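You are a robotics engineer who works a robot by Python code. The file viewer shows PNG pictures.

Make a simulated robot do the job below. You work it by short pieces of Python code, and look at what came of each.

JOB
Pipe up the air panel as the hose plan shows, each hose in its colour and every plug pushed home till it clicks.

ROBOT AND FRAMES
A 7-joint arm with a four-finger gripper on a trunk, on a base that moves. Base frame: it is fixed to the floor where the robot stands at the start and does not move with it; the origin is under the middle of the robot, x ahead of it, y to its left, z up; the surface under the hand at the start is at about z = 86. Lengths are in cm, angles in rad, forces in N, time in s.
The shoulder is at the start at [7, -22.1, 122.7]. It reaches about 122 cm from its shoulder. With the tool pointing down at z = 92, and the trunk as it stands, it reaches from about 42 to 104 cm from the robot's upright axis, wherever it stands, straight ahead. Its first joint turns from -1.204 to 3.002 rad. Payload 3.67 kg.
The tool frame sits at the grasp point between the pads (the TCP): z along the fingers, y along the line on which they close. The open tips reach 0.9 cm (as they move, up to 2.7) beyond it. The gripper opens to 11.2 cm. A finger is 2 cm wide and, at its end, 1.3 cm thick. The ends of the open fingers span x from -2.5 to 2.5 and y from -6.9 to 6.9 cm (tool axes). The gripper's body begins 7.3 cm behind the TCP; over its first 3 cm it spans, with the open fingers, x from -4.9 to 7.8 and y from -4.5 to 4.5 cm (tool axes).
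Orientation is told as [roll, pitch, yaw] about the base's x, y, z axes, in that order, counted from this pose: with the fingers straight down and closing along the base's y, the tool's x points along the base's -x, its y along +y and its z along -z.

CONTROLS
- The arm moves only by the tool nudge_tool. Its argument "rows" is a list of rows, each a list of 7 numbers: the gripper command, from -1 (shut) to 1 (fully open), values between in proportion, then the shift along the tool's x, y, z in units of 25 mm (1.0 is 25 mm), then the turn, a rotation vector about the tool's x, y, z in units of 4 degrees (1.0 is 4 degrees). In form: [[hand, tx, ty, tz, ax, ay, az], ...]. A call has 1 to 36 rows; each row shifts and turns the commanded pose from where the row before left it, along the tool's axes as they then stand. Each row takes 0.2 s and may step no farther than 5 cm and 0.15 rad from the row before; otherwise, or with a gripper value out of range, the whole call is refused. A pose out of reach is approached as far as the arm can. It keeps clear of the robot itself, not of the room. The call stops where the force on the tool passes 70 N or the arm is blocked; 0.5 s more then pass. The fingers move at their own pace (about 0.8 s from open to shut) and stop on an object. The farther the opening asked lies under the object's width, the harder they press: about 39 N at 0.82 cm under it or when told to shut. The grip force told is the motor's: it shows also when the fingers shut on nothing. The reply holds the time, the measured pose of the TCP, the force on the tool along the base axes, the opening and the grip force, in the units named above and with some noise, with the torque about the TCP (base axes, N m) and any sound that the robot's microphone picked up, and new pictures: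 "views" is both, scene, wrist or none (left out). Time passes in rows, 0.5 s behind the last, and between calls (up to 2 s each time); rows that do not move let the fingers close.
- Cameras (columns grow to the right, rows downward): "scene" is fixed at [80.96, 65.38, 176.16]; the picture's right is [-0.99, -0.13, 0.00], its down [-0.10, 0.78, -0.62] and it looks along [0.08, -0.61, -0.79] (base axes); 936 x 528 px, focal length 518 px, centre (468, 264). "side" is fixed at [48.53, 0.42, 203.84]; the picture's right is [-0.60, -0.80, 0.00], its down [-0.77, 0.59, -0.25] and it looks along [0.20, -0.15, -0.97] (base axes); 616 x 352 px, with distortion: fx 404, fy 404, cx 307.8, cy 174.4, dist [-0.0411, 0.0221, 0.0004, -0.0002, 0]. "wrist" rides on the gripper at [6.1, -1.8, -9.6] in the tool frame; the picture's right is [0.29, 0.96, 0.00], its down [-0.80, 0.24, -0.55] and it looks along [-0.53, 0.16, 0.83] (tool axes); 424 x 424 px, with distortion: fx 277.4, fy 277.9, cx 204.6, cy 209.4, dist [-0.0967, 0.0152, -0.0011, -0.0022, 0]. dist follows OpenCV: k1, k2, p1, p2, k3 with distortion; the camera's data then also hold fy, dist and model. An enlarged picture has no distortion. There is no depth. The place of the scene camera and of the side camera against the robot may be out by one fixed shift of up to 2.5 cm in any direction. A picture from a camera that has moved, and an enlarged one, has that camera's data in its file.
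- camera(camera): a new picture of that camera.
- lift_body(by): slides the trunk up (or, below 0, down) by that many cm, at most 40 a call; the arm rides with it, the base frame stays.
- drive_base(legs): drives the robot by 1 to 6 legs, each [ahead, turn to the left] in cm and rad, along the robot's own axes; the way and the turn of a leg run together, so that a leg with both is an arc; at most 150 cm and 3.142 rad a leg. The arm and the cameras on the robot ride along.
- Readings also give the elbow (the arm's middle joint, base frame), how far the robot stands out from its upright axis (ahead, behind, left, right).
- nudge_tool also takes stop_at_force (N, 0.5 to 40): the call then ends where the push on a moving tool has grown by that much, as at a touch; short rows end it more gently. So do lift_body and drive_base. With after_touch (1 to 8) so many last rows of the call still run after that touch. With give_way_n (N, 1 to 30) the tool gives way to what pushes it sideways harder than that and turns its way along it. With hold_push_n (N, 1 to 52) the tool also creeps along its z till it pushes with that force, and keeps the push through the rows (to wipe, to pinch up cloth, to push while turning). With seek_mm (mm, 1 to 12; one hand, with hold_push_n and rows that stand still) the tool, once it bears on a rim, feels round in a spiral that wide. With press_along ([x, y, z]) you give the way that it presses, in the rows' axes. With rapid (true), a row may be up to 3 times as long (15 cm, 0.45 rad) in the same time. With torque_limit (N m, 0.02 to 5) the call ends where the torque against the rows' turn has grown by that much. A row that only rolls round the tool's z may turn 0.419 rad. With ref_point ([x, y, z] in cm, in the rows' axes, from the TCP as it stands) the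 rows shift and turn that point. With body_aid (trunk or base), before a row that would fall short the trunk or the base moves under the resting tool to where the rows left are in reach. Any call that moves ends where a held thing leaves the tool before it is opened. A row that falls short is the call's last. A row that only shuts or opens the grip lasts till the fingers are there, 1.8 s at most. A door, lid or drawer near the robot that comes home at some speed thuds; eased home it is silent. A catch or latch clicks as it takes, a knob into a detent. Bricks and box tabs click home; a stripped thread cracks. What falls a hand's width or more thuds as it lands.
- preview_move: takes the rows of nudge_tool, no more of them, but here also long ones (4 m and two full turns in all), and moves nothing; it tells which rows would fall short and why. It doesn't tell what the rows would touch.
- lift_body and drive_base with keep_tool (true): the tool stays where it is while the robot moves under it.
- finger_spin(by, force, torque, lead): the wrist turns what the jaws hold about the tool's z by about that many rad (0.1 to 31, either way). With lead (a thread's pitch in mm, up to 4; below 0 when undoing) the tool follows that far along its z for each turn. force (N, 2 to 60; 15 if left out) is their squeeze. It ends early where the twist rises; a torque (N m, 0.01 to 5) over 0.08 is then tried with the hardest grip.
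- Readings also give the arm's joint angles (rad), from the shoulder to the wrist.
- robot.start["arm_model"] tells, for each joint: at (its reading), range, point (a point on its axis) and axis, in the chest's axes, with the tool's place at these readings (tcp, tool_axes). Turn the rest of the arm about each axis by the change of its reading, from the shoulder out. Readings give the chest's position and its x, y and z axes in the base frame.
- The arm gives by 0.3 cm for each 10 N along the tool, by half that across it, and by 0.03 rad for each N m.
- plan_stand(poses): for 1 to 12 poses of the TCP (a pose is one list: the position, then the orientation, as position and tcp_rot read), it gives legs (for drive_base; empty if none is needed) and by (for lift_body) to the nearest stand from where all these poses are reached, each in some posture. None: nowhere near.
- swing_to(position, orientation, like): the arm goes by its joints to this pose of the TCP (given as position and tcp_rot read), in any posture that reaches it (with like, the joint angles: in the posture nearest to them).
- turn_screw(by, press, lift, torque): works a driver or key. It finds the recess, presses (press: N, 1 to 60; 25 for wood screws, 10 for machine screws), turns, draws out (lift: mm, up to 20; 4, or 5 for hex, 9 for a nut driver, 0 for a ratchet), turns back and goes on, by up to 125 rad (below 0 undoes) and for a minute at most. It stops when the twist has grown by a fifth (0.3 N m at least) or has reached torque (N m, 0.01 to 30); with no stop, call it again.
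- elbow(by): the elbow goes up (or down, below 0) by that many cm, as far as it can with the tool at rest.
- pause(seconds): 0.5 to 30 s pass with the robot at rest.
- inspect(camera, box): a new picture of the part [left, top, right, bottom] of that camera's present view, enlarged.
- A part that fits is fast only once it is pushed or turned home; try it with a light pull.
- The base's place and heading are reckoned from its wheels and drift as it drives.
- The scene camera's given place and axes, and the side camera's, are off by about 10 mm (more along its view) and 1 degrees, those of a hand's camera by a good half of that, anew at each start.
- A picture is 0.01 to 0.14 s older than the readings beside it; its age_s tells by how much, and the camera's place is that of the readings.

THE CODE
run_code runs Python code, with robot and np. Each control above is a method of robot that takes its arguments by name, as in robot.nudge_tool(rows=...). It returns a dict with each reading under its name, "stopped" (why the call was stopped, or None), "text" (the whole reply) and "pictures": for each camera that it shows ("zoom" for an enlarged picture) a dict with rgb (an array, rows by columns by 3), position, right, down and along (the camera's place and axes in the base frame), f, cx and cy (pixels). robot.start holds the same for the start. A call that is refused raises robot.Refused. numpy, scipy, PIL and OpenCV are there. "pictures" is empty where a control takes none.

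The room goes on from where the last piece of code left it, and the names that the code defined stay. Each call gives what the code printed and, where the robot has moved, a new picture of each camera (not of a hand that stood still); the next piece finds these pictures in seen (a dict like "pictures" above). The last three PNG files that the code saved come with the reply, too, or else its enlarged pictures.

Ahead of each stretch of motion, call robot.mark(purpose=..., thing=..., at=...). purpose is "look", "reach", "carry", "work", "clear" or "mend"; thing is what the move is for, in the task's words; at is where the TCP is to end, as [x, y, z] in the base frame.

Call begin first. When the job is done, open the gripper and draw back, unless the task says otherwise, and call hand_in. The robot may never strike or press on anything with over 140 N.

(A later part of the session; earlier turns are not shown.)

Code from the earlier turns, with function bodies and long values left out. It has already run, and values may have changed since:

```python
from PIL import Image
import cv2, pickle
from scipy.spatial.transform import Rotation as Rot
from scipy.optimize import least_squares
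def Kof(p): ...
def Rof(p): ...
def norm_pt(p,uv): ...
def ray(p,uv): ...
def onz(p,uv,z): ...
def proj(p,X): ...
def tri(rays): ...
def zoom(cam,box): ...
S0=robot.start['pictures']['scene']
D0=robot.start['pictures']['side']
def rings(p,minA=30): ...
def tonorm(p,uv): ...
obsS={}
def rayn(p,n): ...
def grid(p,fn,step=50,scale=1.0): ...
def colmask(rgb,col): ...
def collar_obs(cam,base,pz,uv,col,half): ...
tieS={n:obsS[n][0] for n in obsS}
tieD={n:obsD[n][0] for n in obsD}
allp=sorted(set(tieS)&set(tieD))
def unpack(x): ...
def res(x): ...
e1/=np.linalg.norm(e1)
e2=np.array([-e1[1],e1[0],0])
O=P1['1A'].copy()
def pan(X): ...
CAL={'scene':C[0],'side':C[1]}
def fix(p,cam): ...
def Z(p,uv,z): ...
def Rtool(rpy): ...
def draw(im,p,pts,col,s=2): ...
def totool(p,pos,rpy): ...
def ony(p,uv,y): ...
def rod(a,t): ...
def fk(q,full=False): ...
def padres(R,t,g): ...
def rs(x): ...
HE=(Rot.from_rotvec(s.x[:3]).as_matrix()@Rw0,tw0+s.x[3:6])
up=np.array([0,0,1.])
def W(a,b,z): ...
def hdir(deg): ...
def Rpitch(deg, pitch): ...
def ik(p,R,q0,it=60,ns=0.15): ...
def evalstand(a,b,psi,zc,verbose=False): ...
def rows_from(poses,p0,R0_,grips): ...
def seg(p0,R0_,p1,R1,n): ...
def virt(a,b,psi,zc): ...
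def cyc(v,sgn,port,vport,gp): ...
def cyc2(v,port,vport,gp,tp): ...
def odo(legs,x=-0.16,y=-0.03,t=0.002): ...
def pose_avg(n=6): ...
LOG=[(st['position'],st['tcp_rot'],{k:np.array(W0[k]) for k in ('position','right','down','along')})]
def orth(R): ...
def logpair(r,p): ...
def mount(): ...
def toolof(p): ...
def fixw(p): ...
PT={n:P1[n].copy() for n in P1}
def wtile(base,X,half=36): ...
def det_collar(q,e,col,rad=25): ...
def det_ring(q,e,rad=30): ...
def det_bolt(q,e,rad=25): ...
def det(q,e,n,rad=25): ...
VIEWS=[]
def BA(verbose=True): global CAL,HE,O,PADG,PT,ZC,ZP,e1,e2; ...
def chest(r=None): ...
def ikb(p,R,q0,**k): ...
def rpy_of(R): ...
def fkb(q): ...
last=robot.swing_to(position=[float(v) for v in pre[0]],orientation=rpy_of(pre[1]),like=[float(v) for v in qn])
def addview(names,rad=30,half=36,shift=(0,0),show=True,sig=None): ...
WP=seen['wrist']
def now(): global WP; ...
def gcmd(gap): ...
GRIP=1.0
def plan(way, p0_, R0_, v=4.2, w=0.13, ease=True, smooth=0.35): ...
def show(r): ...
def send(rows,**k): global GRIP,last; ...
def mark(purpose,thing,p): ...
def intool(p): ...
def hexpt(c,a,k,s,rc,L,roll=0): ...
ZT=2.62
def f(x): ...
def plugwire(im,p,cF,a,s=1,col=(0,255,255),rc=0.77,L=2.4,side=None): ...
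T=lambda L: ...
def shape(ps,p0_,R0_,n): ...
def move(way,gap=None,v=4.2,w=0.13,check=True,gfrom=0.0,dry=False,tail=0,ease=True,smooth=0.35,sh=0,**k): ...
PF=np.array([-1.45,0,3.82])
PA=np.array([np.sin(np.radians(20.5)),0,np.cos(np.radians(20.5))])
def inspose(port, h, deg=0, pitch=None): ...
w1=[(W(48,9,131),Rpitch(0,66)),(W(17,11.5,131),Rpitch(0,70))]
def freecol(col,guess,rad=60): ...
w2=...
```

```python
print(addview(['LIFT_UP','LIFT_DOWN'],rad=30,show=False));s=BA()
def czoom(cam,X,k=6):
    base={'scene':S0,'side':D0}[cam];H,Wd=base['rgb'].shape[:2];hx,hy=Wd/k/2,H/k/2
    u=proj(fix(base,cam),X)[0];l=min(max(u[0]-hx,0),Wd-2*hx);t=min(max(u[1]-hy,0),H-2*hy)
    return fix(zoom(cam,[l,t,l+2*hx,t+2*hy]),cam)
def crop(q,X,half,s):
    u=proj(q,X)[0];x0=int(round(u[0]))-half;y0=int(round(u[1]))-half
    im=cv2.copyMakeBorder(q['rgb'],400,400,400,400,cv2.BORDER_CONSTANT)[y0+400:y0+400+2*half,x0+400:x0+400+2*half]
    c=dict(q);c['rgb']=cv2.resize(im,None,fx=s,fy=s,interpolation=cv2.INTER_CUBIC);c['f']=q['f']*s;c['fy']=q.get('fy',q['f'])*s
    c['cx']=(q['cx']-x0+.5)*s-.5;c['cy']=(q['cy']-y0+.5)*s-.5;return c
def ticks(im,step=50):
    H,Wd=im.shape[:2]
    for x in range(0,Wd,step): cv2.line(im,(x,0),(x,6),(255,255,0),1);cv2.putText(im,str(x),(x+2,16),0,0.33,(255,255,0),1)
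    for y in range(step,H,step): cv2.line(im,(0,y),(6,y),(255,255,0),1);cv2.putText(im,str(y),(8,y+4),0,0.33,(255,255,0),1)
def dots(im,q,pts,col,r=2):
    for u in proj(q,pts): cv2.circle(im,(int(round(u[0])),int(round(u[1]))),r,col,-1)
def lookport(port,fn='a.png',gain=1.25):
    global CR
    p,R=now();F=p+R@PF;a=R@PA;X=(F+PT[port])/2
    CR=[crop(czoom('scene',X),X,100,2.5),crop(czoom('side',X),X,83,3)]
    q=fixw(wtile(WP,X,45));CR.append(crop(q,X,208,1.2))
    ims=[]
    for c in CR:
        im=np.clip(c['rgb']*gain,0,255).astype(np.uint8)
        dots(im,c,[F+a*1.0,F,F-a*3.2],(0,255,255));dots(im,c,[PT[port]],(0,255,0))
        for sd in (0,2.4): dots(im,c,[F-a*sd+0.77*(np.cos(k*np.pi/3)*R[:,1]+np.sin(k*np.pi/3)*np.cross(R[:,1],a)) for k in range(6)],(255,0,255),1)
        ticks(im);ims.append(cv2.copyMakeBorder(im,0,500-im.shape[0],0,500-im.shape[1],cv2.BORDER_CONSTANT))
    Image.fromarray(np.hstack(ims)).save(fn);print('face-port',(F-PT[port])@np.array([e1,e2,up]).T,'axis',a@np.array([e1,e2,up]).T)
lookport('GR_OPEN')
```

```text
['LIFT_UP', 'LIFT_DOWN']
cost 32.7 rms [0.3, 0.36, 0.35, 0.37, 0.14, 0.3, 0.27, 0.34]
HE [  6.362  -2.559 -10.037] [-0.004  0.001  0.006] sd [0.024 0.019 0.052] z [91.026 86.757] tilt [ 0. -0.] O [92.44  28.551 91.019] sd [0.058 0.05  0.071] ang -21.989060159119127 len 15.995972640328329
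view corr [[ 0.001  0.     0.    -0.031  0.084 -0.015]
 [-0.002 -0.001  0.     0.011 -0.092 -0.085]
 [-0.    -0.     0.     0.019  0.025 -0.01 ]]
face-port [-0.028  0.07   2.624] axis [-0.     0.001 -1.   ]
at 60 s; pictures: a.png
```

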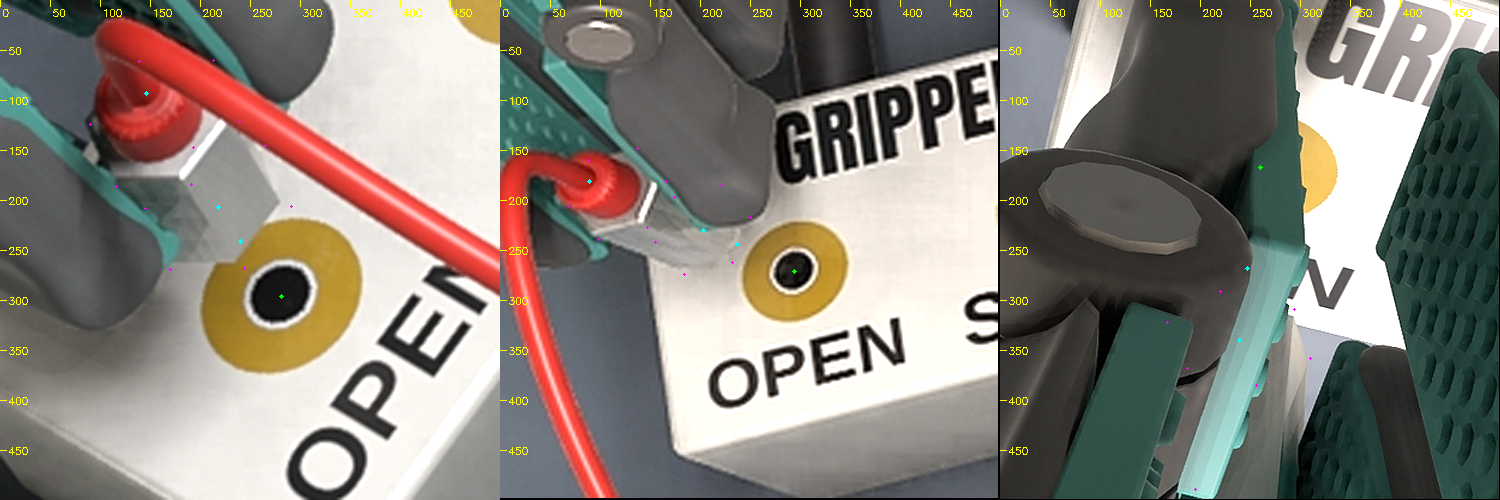

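```python
PF=PF+0.15*np.array([PA[2],0,-PA[0]])
def hof(port):
    p,R=toolof(WP);return (p+R@PF-PT[port])@np.array([e1,e2,up]).T
mark('work','plug into GRIPPER OPEN',inspose('GR_OPEN',0)[0])
p,R=now();a_,Ra=inspose('GR_OPEN',1.4);b_,_=inspose('GR_OPEN',-0.3)
ps=seg(p,R,a_,Ra,2)+seg(a_,Ra,b_,Ra,9)
send(rows_from(ps,p,R,[-1]*len(ps)),stop_at_force=5)
print(hof('GR_OPEN'));lookport('GR_OPEN')
```

```text
t 62.9 stop stopped in row 9: the force on the tool changed by as much as was asked; the commanded pose now lies on the row's line, as far along as the tool got | pan [-12.76   17.43   94.691] pitch 110.7 | F [-0.4, 0.0, -0.5] T [0.02, 0.01, 0.01] gap 1.52 gf 38.8 
   q [1.494, 0.335, 1.302, 0.883, 2.009, 1.499, 0.958] elbow [ 25.  -3. 128.] {"joints allow a turn about the tool's z of": [2.094, -4.014], 'stopped in row 9': "the force on the tool changed by as much as was asked; the commanded pose now lies on the row's line, as far along as the tool got"}
[-0.146  0.172  0.612]
face-port [-0.146  0.172  0.612] axis [ 0.001 -0.004 -1.   ]
at 63 s; pictures: scene, wrist, side, a.png
```

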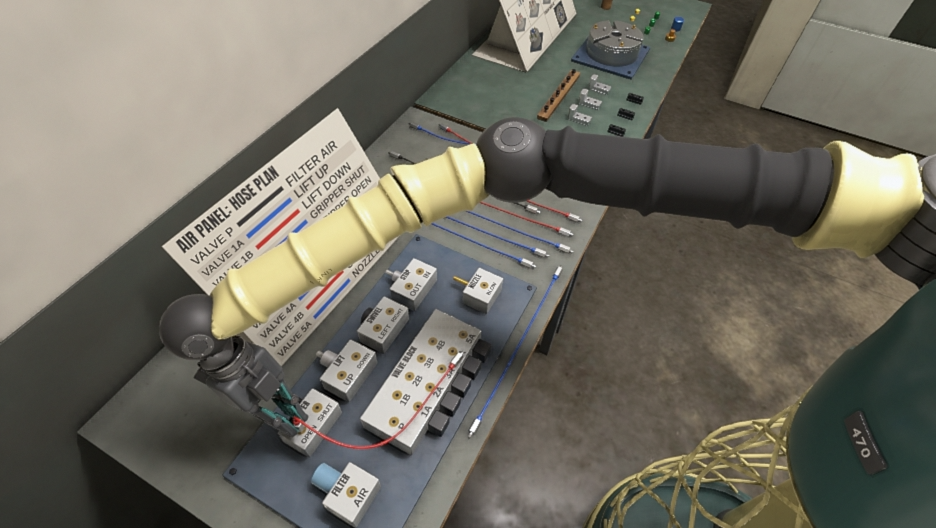

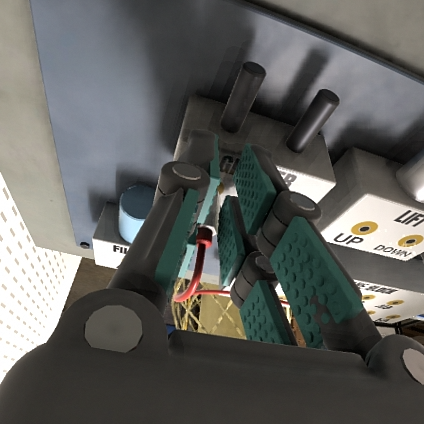

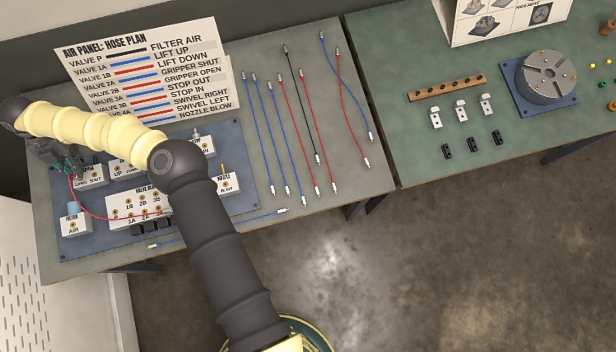

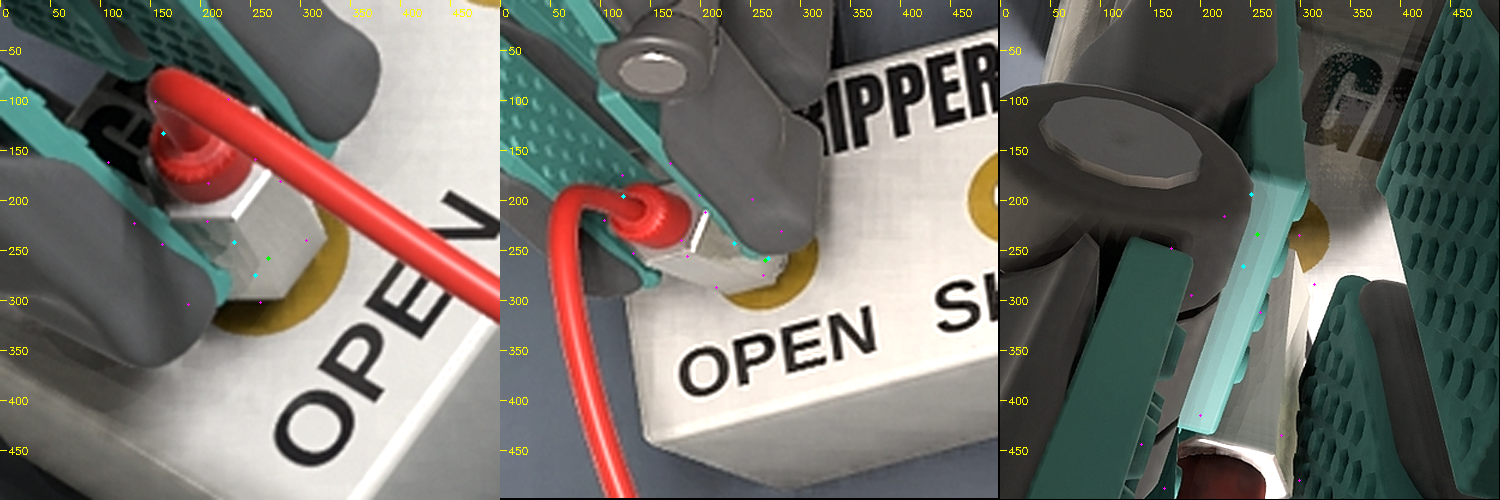

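```python
E=np.array([e1,e2,up]).T
def rel(X,port): return (X-PT[port])@E
for nm,us,ud in (('rear A',(234,218),None),('rear B',(272,172),(190,255)),('front B',(328,237),(268,291))):
    if ud: X,e=tri([ray(CR[0],us),ray(CR[1],ud)]);print(nm,rel(X,'GR_OPEN'),np.round(e,3))
for h in (0.4,0.6):
    print(h,[rel(onz(CR[0],u,ZP+h+dz),'GR_OPEN') for u,dz in (((328,237),0),((281,299),0),((272,172),2.4),((234,218),2.4))])
print(last['position'],toolof(WP)[0])
```

```text
rear B [ 0.251 -0.676  2.833] [0.019 0.019]
front B [ 0.357 -0.8    0.785] [0.044 0.044]
0.4 [array([ 0.426, -0.591,  0.407]), array([-0.357, -0.586,  0.407]), array([ 0.256, -0.644,  2.807]), array([-0.329, -0.615,  2.807])]
0.6 [array([ 0.39 , -0.676,  0.607]), array([-0.392, -0.671,  0.607]), array([ 0.218, -0.731,  3.007]), array([-0.365, -0.703,  3.007])]
[113.13, 33.98, 94.46] [113.379  33.856  94.691]
at 63 s; pictures: none, as the robot has not moved
```

```python
def along(d,g=None,n=1): 
    return [[GRIP if g is None else g,*map(float,np.array(d)/2.5/n),0,0,0]]*n
send(along(PA*1.5,n=10),stop_at_force=22);print(last['text'])
print(hof('GR_OPEN'));lookport('GR_OPEN')
```

```text
t 65.2 stop None | pan [-12.656  17.212  93.884] pitch 110.8 | F [0.9, -4.1, 20.3] T [-0.02, 0.14, 0.11] gap 1.52 gf 38.7 
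   q [1.485, 0.326, 1.302, 0.864, 2.011, 1.499, 0.946] elbow [ 24.  -2. 127.] {"joints allow a turn about the tool's z of": [2.094, -3.84], 'heard': 'snap'}
time_s: 65.2
position: [113.14, 33.88, 94.03]
tcp_rot: [-0.003, -0.364, 2.765]
ft_force: [0.9, -4.1, 20.3]
wrist_torque: [-0.02, 0.14, 0.11]
finger_gap: 1.52
gripper_force: 38.7
joint angles: [1.485, 0.326, 1.302, 0.864, 2.011, 1.499, 0.946]
elbow: [81.07, 6.94, 127.33]
joints allow a turn about the tool's z of: [2.094, -3.84]
trunk travel left (down, up): [-77.4, 6.6]
robot x, y, heading: [20.68, 36.91, 0.093]
stands out: [105.0, 28.0, 30.0, 44.7]
chest position: [20.5, 37.02, 132.56]
chest axes: [[0.9957, 0.0925, 0.0013], [-0.0925, 0.9957, 0.0003], [-0.0012, -0.0004, 1.0]]
heard: snap
[-0.04 -0.05 -0.19]
face-port [-0.04 -0.05 -0.19] axis [ 0.    -0.006 -1.   ]
at 65 s; pictures: scene, wrist, side, a.png
```

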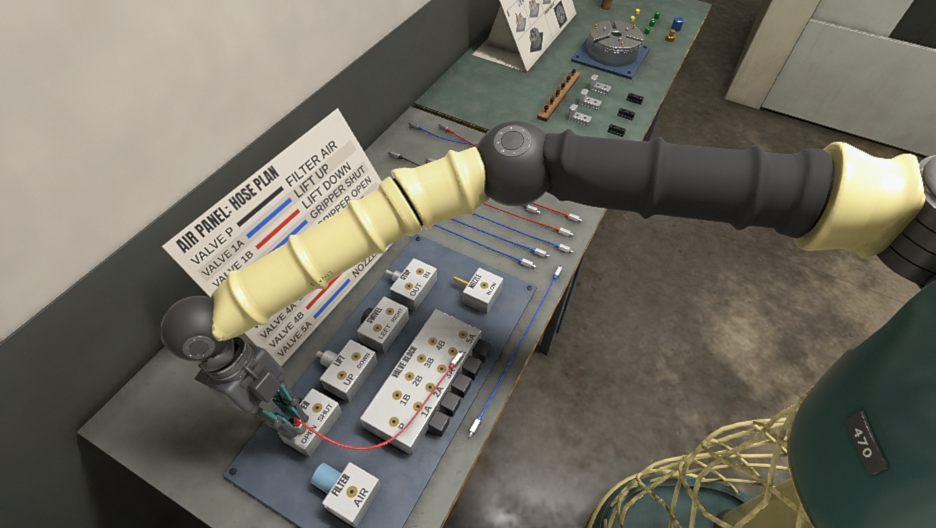

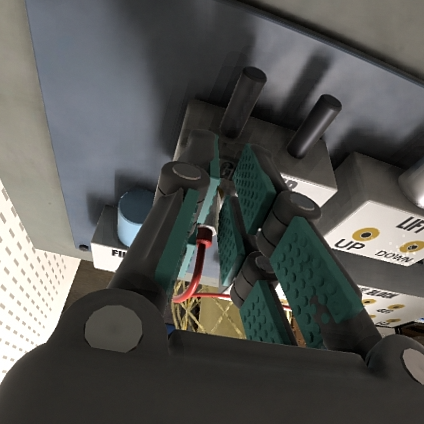

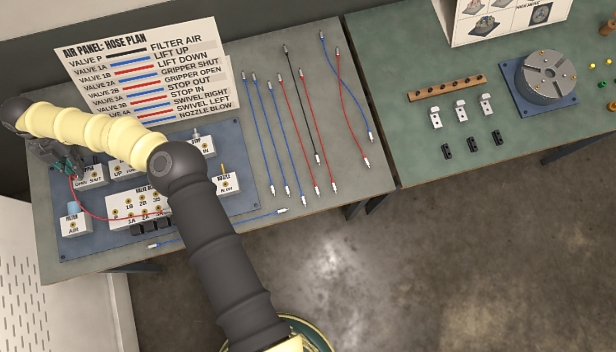

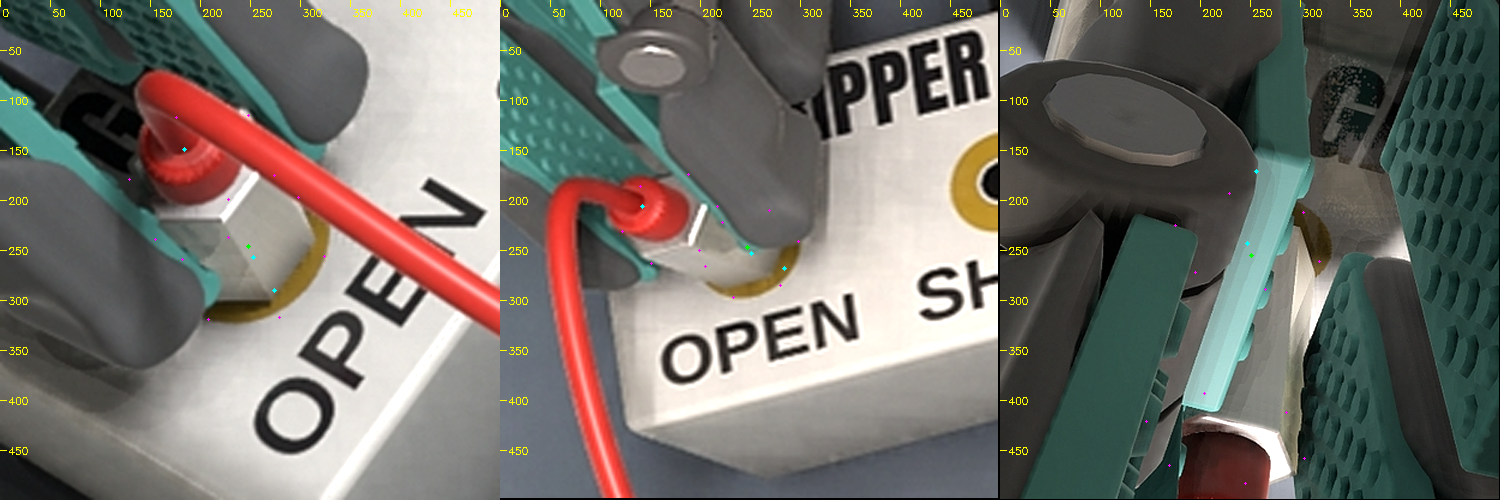

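```python
for h in (0.0,0.1,0.2,0.3):
    print(h,[rel(onz(CR[0],u,ZP+h+dz),'GR_OPEN') for u,dz in (((315,240),0),((270,301),0),((260,173),2.35),((222,219),2.35))])
send(along(-PA*0.85,n=3)+along([0,0,0],n=2))
print(hof('GR_OPEN'));lookport('GR_OPEN')
```

```text
0.0 [array([ 0.4  , -0.598,  0.007]), array([-0.366, -0.604,  0.007]), array([ 0.265, -0.616,  2.357]), array([-0.323, -0.587,  2.357])]
0.1 [array([ 0.382, -0.64 ,  0.107]), array([-0.383, -0.646,  0.107]), array([ 0.246, -0.66 ,  2.457]), array([-0.341, -0.63 ,  2.457])]
0.2 [array([ 0.364, -0.682,  0.207]), array([-0.401, -0.688,  0.207]), array([ 0.227, -0.703,  2.557]), array([-0.358, -0.674,  2.557])]
0.3 [array([ 0.346, -0.725,  0.307]), array([-0.418, -0.731,  0.307]), array([ 0.209, -0.747,  2.657]), array([-0.376, -0.717,  2.657])]
t 66.3 stop None | pan [-12.801  17.264  94.168] pitch 110.7 | F [3.1, 0.8, 2.8] T [0.05, -0.04, -0.02] gap 1.52 gf 38.9 
   q [1.489, 0.333, 1.3, 0.88, 2.007, 1.494, 0.955] elbow [ 25.  -3. 128.] {'mean force': [1.32, 0.98, 2.23], "joints allow a turn about the tool's z of": [2.094, -4.014]}
[-0.192  0.01   0.087]
face-port [-0.192  0.01   0.087] axis [-0.    -0.003 -1.   ]
at 66 s; pictures: scene, wrist, side, a.png
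```

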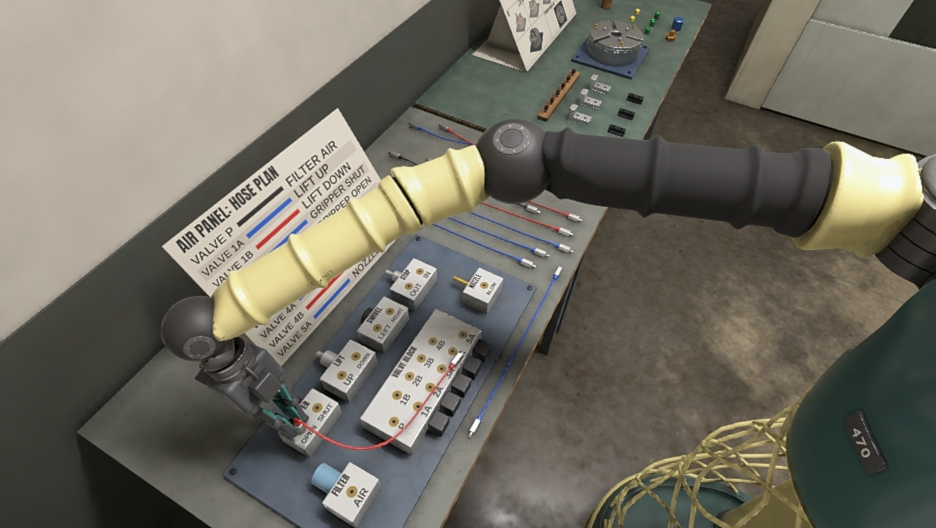

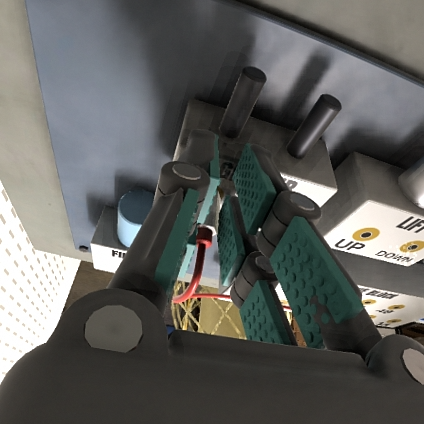

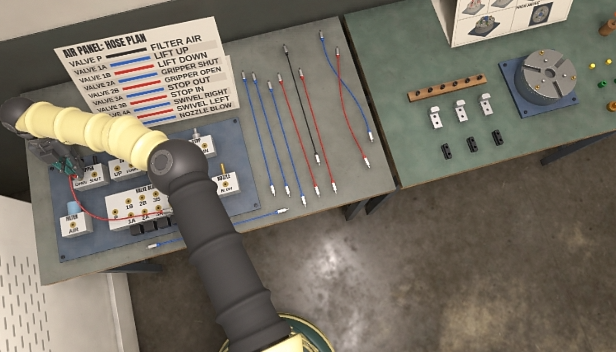

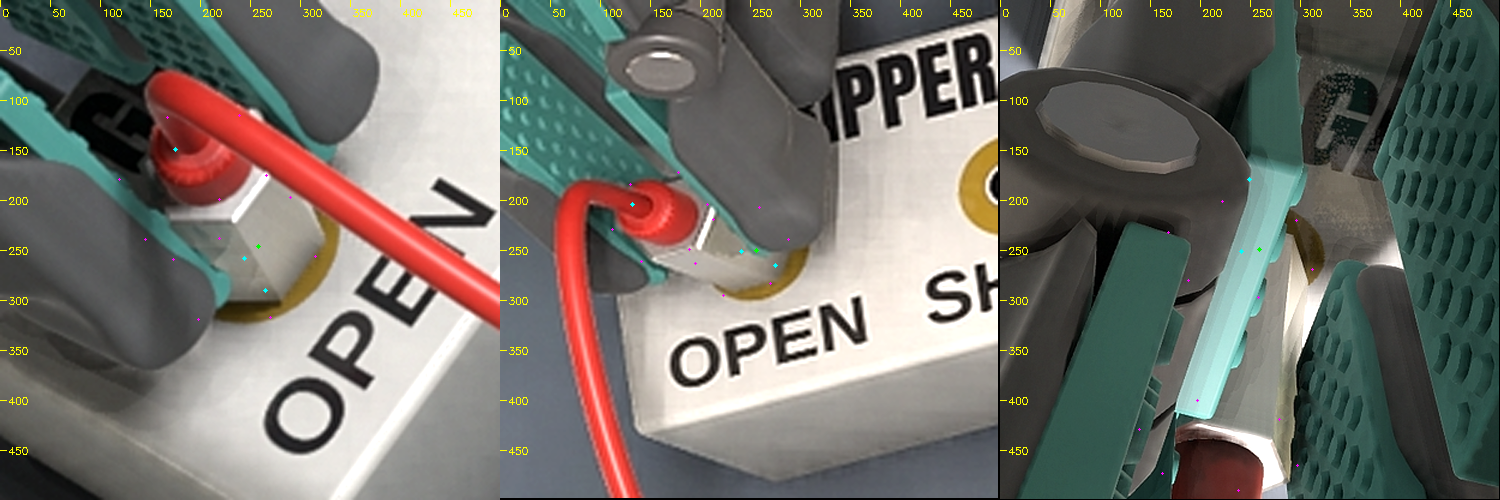

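```python
send(along(-PA*0.35,n=1)+along([0,0,0],n=3))
print(hof('GR_OPEN'));lookport('GR_OPEN')
Image.fromarray(czoom('scene',W(10,-1,91.7))['rgb']).save('b.png')
```

```text
t 67.2 stop None | pan [-12.746  17.289  94.177] pitch 110.6 | F [-1.0, -0.2, -8.0] T [-0.04, -0.1, -0.01] gap 1.52 gf 38.8 
   q [1.491, 0.333, 1.299, 0.883, 2.005, 1.492, 0.958] elbow [ 25.  -3. 128.] {'mean force': [-1.12, 0.77, -4.87], "joints allow a turn about the tool's z of": [2.094, -4.014]}
[-0.126  0.04   0.092]
face-port [-0.126  0.04   0.092] axis [ 0.002 -0.001 -1.   ]
at 67 s; pictures: scene, wrist, side, a.png, b.png
```

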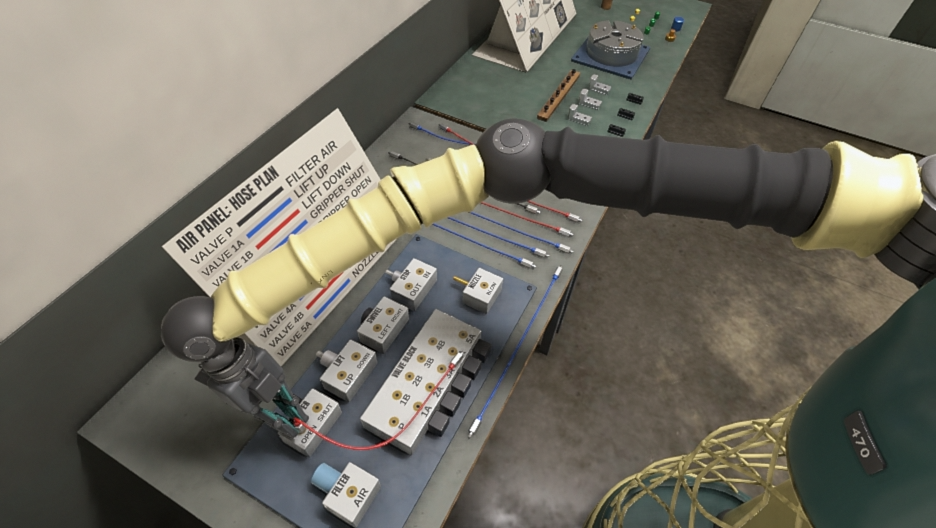

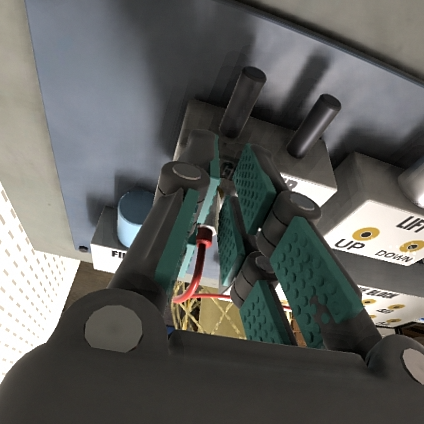

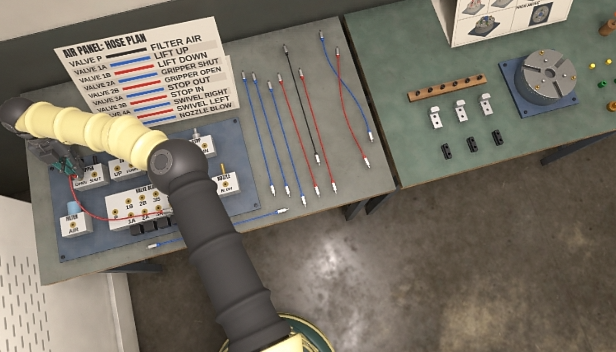

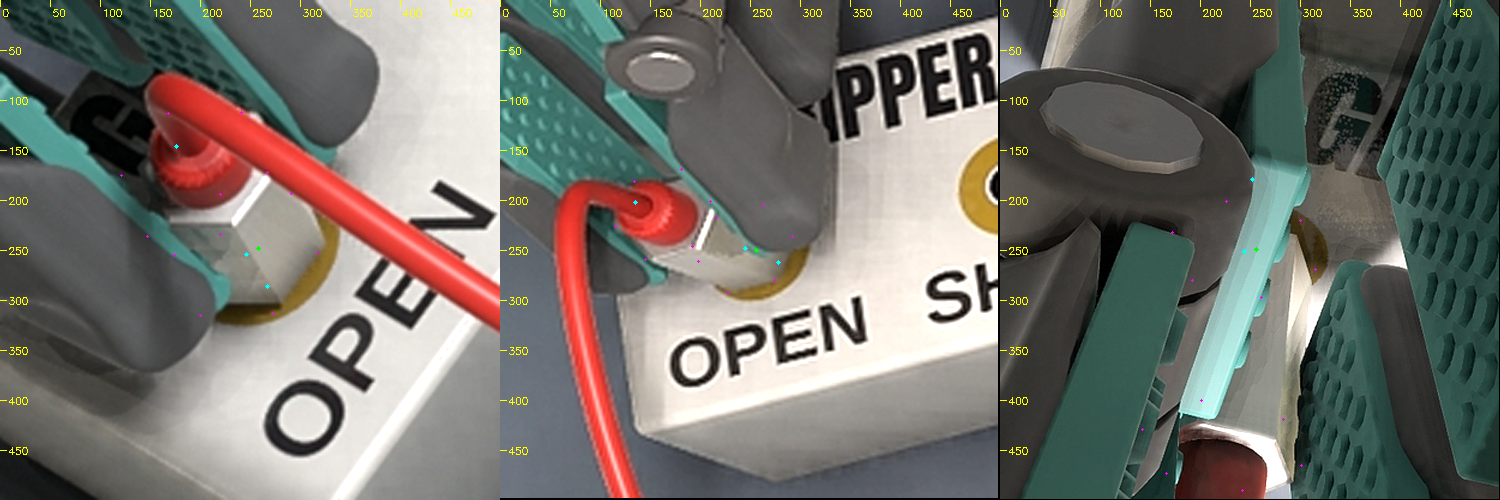

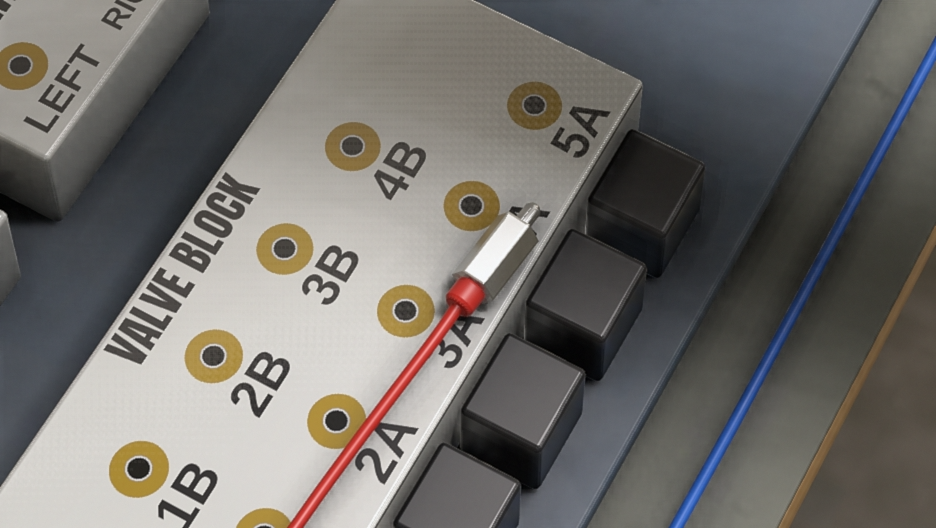

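```python
def now():
    global WP
    WP=robot.camera(camera='wrist')['pictures']['wrist'];p,R=toolof(WP)
    p2=np.array(last['position']);R2=Rtool(last['tcp_rot'])
    if np.linalg.norm(p-p2)<0.6: return (p+p2)/2,orth(R+R2)
    return p,R
def hof(port):
    p,R=now();return (p+R@PF-PT[port])@E
MN=(mount()[0],mount()[1]);print(mount(),len(LOG))
q=czoom('scene',W(10,-1,91.7))
tip=onz(q,(537,204),ZP+0.68);col=onz(q,det_collar(q,(465,295),'red'),ZP+0.68)
a=(tip-col)/np.linalg.norm(tip-col);print(pan(tip),pan(col),np.linalg.norm(tip-col))
def degof(h): return float(np.degrees(np.arctan2(-h@e1,h@e2)))
SF=0.7
def toppose(F,a,zs,lift=0.0):
    # hand straight down, -x finger pair on the hex; zs = surface under the plug
    R=Rpitch(degof(-a),90);c=F-a*SF;c=np.array([c[0],c[1],zs+0.12+lift]);return c-R@np.array([-2.5,0,ZT]),R
Ff=tip-a*0.97;pg,Rg=toppose(Ff,a,ZP);print(degof(-a),pan(pg))
p,R=now()
mark('clear','plug in GRIPPER OPEN',p+6*up)
send(along(PA*0.2,g=-1)+along([0,0,0],g=gcmd(2.9),n=2))
p,R=now()
mark('reach','red hose, free plug',pg)
move([(p-R[:,2]*5+1*up,R),(W(-4,12,106),Rpitch(30,102)),(pg+7.5*up,Rpitch(degof(-a)-5,91)),(pg+4*up,Rg)],gap=3.2)
def lookplug(F,a,fn='a.png',cams=('scene','side','wrist'),gain=1.15):
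    global CR
    X=F-a*1.2;CR=[]
    for cam in cams:
        if cam=='scene': CR.append(crop(czoom('scene',X),X,100,2.5))
        elif cam=='side': CR.append(crop(czoom('side',X),X,83,3))
        else:
            d=np.linalg.norm(X-WP['position']);CR.append(crop(fixw(wtile(WP,X,int(max(36,277*2.8/d)))),X,208,1.2))
    ims=[]
    for c in CR:
        im=np.clip(c['rgb']*gain,0,255).astype(np.uint8)
        dots(im,c,[F+a*0.97,F,F-a*2.37,F-a*3.1],(0,255,255))
        b=np.cross(a,up);b/=np.linalg.norm(b)+1e-9
        for sd in (0,2.37): dots(im,c,[F-a*sd+0.76*(np.cos(k*np.pi/3)*b+np.sin(k*np.pi/3)*np.cross(b,a)) for k in range(4)],(255,0,255),2)
        ticks(im);ims.append(cv2.copyMakeBorder(im,0,500-im.shape[0],0,500-im.shape[1],cv2.BORDER_CONSTANT))
    Image.fromarray(np.hstack(ims)).save(fn)
lookplug(Ff,a)
```

```text
(array([[ 0.288, -0.797, -0.531],
       [ 0.958,  0.239,  0.16 ],
       [-0.   , -0.554,  0.832]]), array([ 6.097, -1.819, -9.6  ]), array([0.058, 0.076, 0.098])) 13
[12.701 -1.886 91.706] [ 8.978 -1.484 91.706] 3.744970698871559
83.83905782512956 [ 8.555 -1.439 93.766]
t 68.1 stop None | pan [-12.685  17.277  94.121] pitch 110.5 | F [0.1, -0.1, -0.1] T [-0.01, 0.03, -0.02] gap 2.84 gf 0.0 
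   q [1.491, 0.335, 1.299, 0.883, 2.007, 1.494, 0.958] elbow [ 25.  -3. 128.] {'mean force': [-0.07, 0.25, 0.16], "joints allow a turn about the tool's z of": [2.094, -4.014]}
t 71.8 stop None | pan [ 8.6   -1.596 97.747] pitch 90.2 | F [-0.1, -0.3, 0.5] T [-0.01, -0.02, -0.01] gap 3.16 gf 0.0 
   q [1.66, 0.911, 1.201, 2.014, 1.494, 1.279, 0.117] elbow [ 54.  -5. 134.] {"joints allow a turn about the tool's z of": [2.793, -2.967]}
   err [ 0.133 -0.121  0.029] [-0.051  0.381 -0.024]
at 72 s; pictures: scene, wrist, side, a.png
```

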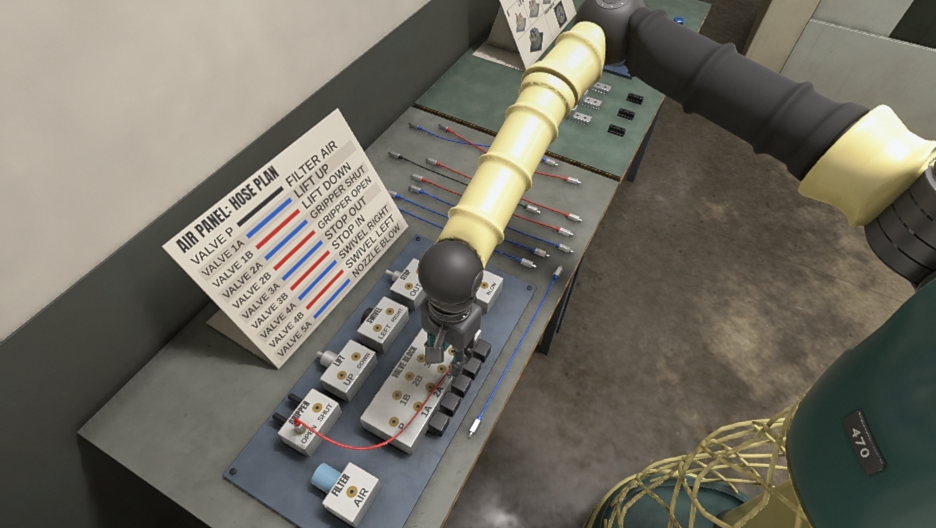

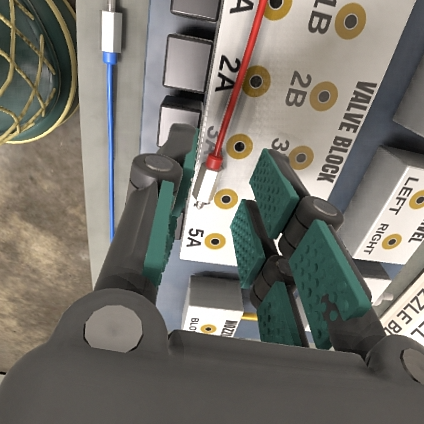

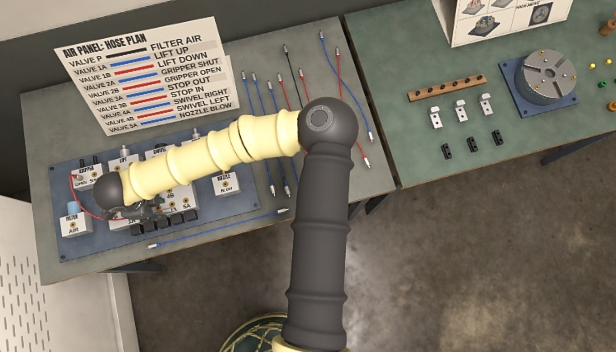

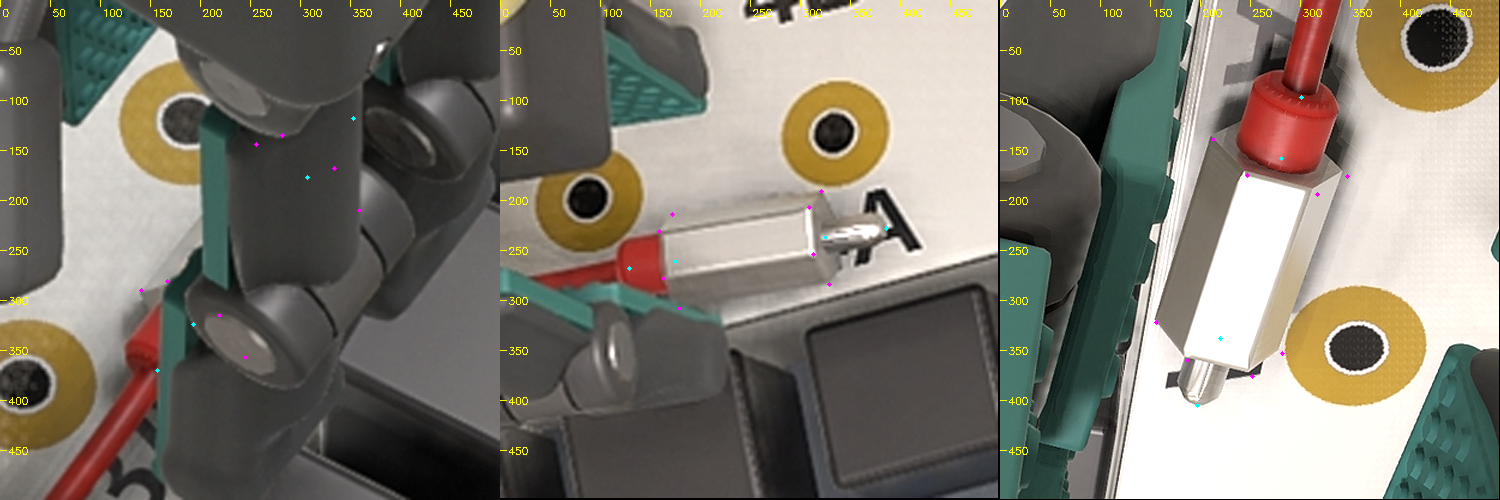

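```python
import inspect as _i
def addview(names,rad=30,half=36,shift=(0,0),show=False):
    t_,R_=now();base=WP;ob={}
    for n in names:
        d=(PT[n]-fixw(base)['position'])@np.array(fixw(base)['along'])
        if d<3: continue
        q=wtile(base,PT[n],int(max(36,277*1.9/d)))
        if q is None: continue
        e=proj(fixw(q),PT[n])[0];c=det(q,e+np.array(shift),n,rad)
        if c is not None: ob[n]=(tonorm(q,c),max(0.0004,0.01/d) if n in obsS else max(0.001,0.04/d))
    if ob: VIEWS.append((t_,R_,False,ob))
    return list(ob)
def BA(verbose=True):
    global HE,CAL,PT,O,e1,e2,ZP,ZC,PADG,E,DV
    names=allp;idx={n:i for i,n in enumerate(names)};nv=len(VIEWS);o_pt=31+6*nv
    def un(x):
        C=[(Rot.from_rotvec(x[6*i:6*i+3]).as_matrix()@orth(Rof(c)),np.array(c['position'])+x[6*i+3:6*i+6]) for i,c in enumerate((S0,D0))]
        he=(Rot.from_rotvec(x[12:15]).as_matrix()@MN[0],MN[1]+x[15:18])
        return C,he,x[18:25],x[25:28],x[28:31],x[31:o_pt].reshape(-1,6),x[o_pt:].reshape(-1,3)
    fo=[]
    for tie in (tieS,tieD):
        ns=[n for n in names if n in tie]
        fo.append((np.array([idx[n] for n in ns]),np.array([tie[n] for n in ns]),np.array([0.0001 if n in obsS else (0.003 if n[0]=='K' or n[:2]=='B5' else 0.0006) for n in ns])))
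    wo=[(np.array([idx[n] for n in v[3]]),np.array([o[0] for o in v[3].values()]),np.array([o[1] for o in v[3].values()])) for v in VIEWS]
    ip=[idx[n] for n in obsS];ic=[idx[n] for n in names if n[0] in 'BRK' and n not in obsS]
    def rr(X,R,t,o):
        Y=(X[o[0]]-t)@R;return ((Y[:,:2]/Y[:,2:]-o[1])/o[2][:,None]).ravel()
    def f(x,parts=False):
        C,he,g,zz,tilt,dv,X=un(x);r=[]
        for i in range(2): r.append(rr(X,*C[i],fo[i]))
        for v,o,d in zip(VIEWS,wo,dv):
            Rd=rod(d[:3]/(np.linalg.norm(d[:3])+1e-12),np.linalg.norm(d[:3]));R=Rd@v[1];t=v[0]+d[3:]
            r.append(rr(X,R@he[0],t+R@he[1],o))
        for v,d in zip(VIEWS,dv): r.append(d/(np.array([.002,.002,.03,3,3,.1]) if v[2] else np.array([.0015,.0015,.0015,.07,.07,.07])))
        r+=[np.array(padres(*he,g)),x[12:15]/0.01,x[15:18]/0.5,[(g[2]-0.85)/0.05,g[4]/0.1,(g[0]-2.5)/0.05]]
        r+=[x[0:3]/0.03,x[3:6]/3,x[6:9]/0.03,x[9:12]/3,tilt/0.001]
        pl=(X[:,0]-92)*tilt[0]+(X[:,1]-15)*tilt[1]
        r+=[(X[ip,2]-zz[0]-pl[ip])/0.01,(X[ic,2]-zz[1]-pl[ic])/0.05,[zz[2]]]
        return r if parts else np.concatenate(r)
    x0=np.r_[np.zeros(18),2.5,.5,.85,-3.5,0,2.47,.52,ZP,ZC,0,0,0,0,np.zeros(6*nv),np.array([PT[n] for n in names]).ravel()]
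    for i,(cam,c) in enumerate((('scene',S0),('side',D0))):
        x0[6*i:6*i+3]=Rot.from_matrix(orth(CAL[cam][0])@orth(Rof(c)).T).as_rotvec();x0[6*i+3:6*i+6]=CAL[cam][1]-c['position']
    x0[12:15]=Rot.from_matrix(HE[0]@MN[0].T).as_rotvec();x0[15:18]=HE[1]-MN[1]
    s=least_squares(f,x0,loss='soft_l1',f_scale=2,x_scale='jac',max_nfev=25)
    C,HE,PADG,zz,tilt,DV,X=un(s.x);CAL={'scene':C[0],'side':C[1]};PT={n:X[idx[n]] for n in names};ZP,ZC=zz[:2]
    O=PT['1A'].copy();e1=PT['5A']-PT['1A'];e1[2]=0;e1/=np.linalg.norm(e1);e2=np.array([-e1[1],e1[0],0]);E=np.array([e1,e2,up]).T
    if verbose:
        print('cost',round(s.cost,1),'rms',[round(float(np.sqrt(np.mean(np.square(p)))),2) for p in f(s.x,True)[nv-1:2+nv]],'HE',HE[1],'z',zz[:2],'O',O,'ang %.2f'%np.degrees(np.arctan2(e2[1],e2[0])),'len %.3f'%np.linalg.norm(PT['5A']-PT['1A']),'last view',DV[-1][3:]@E)
Fp=pan(Ff);print(addview(['1B','2B','3A','4A','5A','NOZZLE','SW_RIGHT']));BA()
Ff=W(*Fp);pg,Rg=toppose(Ff,a,ZP)
move([(pg,Rg)],v=1.6,stop_at_force=4)
send(along([0,0,0],g=gcmd(1.9))+along([0,0,0],g=-1,n=2))
lookplug(Ff,a)
```

```text
['1B', '2B', '3A', '4A', '5A', 'NOZZLE', 'SW_RIGHT']
cost 35.7 rms [0.25, 0.31, 0.17] HE [  6.36   -2.56  -10.028] z [90.972 86.697] O [92.4   28.579 90.965] ang -21.96 len 16.006 last view [0.038 0.034 0.068]
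t 73.8 stop None | pan [ 8.571 -1.44  93.737] pitch 89.9 | F [0.0, 0.6, -0.6] T [-0.01, 0.02, 0.01] gap 3.16 gf 0.1 
   q [1.618, 0.895, 1.168, 1.991, 1.442, 1.223, 0.127] elbow [ 54.  -4. 132.] {"joints allow a turn about the tool's z of": [2.793, -3.142]}
   err [0.017 0.049 0.011] [ 0.058 -0.005 -0.109]
t 75.0 stop None | pan [ 8.531 -1.425 93.748] pitch 89.9 | F [-0.8, 0.4, 0.4] T [-0.02, 0.0, -0.05] gap 1.52 gf 39.1 
   q [1.618, 0.894, 1.169, 1.99, 1.442, 1.223, 0.127] elbow [ 54.  -4. 132.] {'mean force': [0.12, 0.12, 0.11], "joints allow a turn about the tool's z of": [2.793, -3.142]}
at 75 s; pictures: scene, wrist, side, a.png
```

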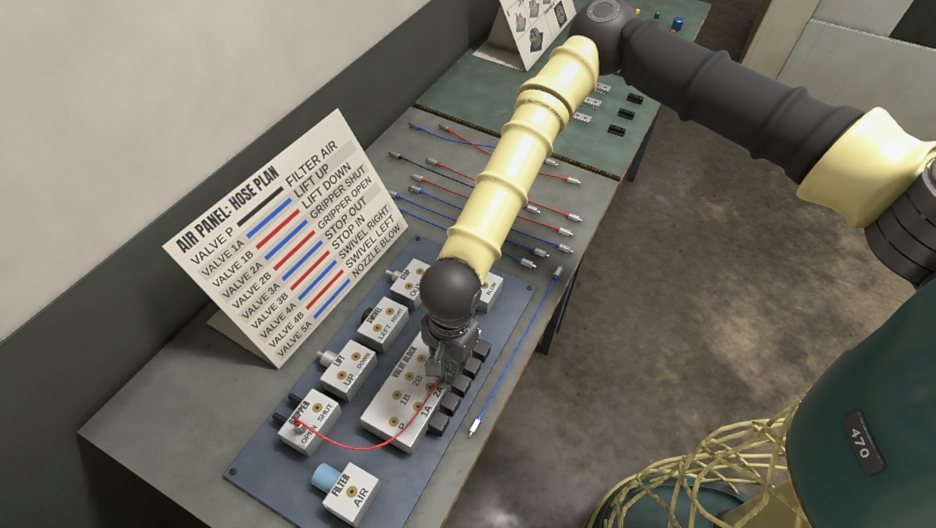

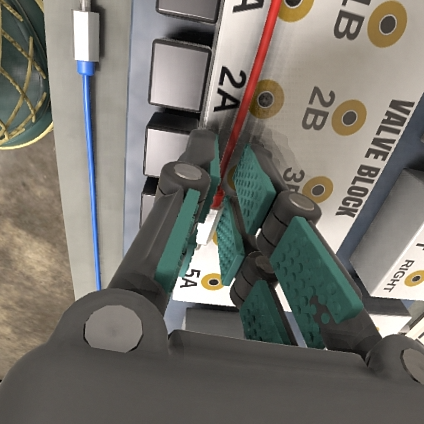

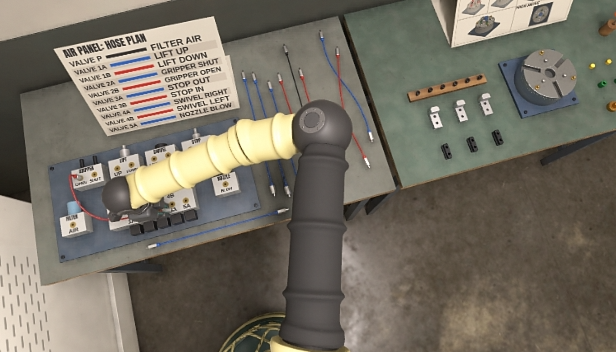

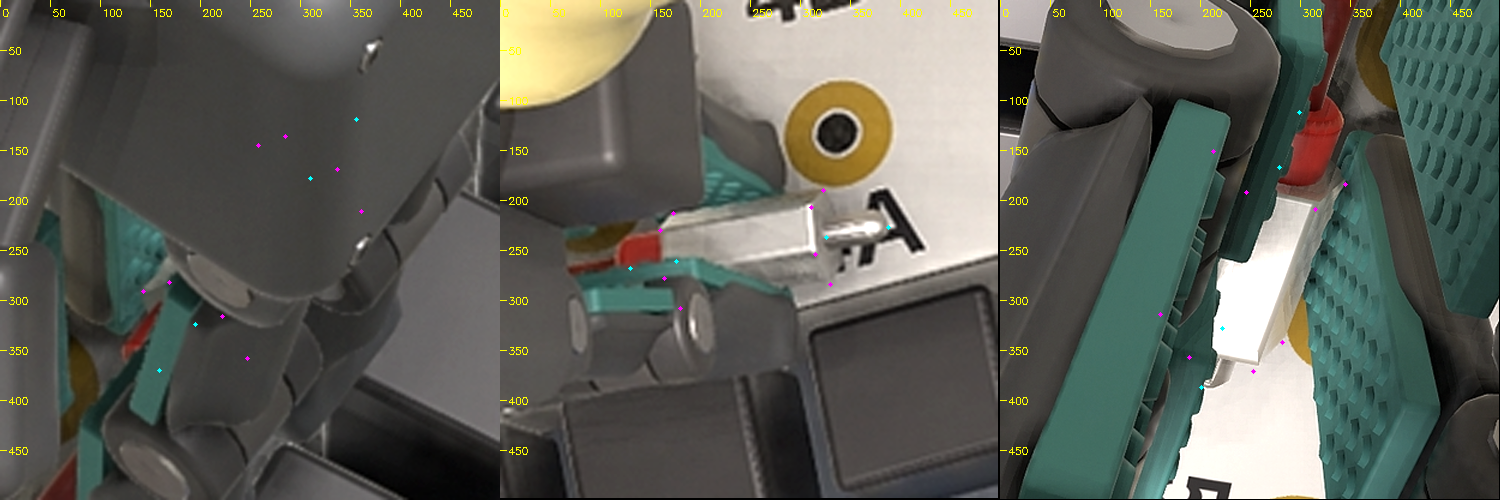

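```python
p,R=now();PF=(Ff-p)@R;PF[1]=0;PF[0]+=0.08;PA=np.array([-1.,0,0]);print(PF)
def inspose(port,h,deg=0,pitch=None):
    al=np.degrees(np.arctan2(PA[0],PA[2]));R=Rpitch(deg,90+al if pitch is None else pitch)
    return PT[port]+h*up-R@PF,R
mark('carry','red hose to VALVE 2B',inspose('2B',0)[0])
way=[(p+3.5*up,R),(W(6,0,101),Rpitch(45,50)),inspose('2B',5.5,8,10),inspose('2B',2.2)]
move(way+[inspose('2B',0)],dry=True)
move(way,w=0.11)
lookport('2B')
```

```text
[-3.15   0.     2.036]
PREVIEW 20 every row is in reach
t 79.9 stop None | pan [ 3.918  2.135 96.296] pitch -0.4 | F [-0.3, -0.6, -0.4] T [-0.02, -0.01, -0.01] gap 1.47 gf 38.6 
   q [1.103, 0.721, 1.306, 2.044, -0.489, 1.929, 1.901] elbow [ 47.  -6. 113.] {"joints allow a turn about the tool's z of": [1.745, -5.061]}
   err [-0.076 -0.003 -0.005] [-0.241 -0.255 -0.021]
face-port [-0.079 -0.016  2.202] axis [ 0.003  0.006 -1.   ]
at 80 s; pictures: scene, wrist, side, a.png
```

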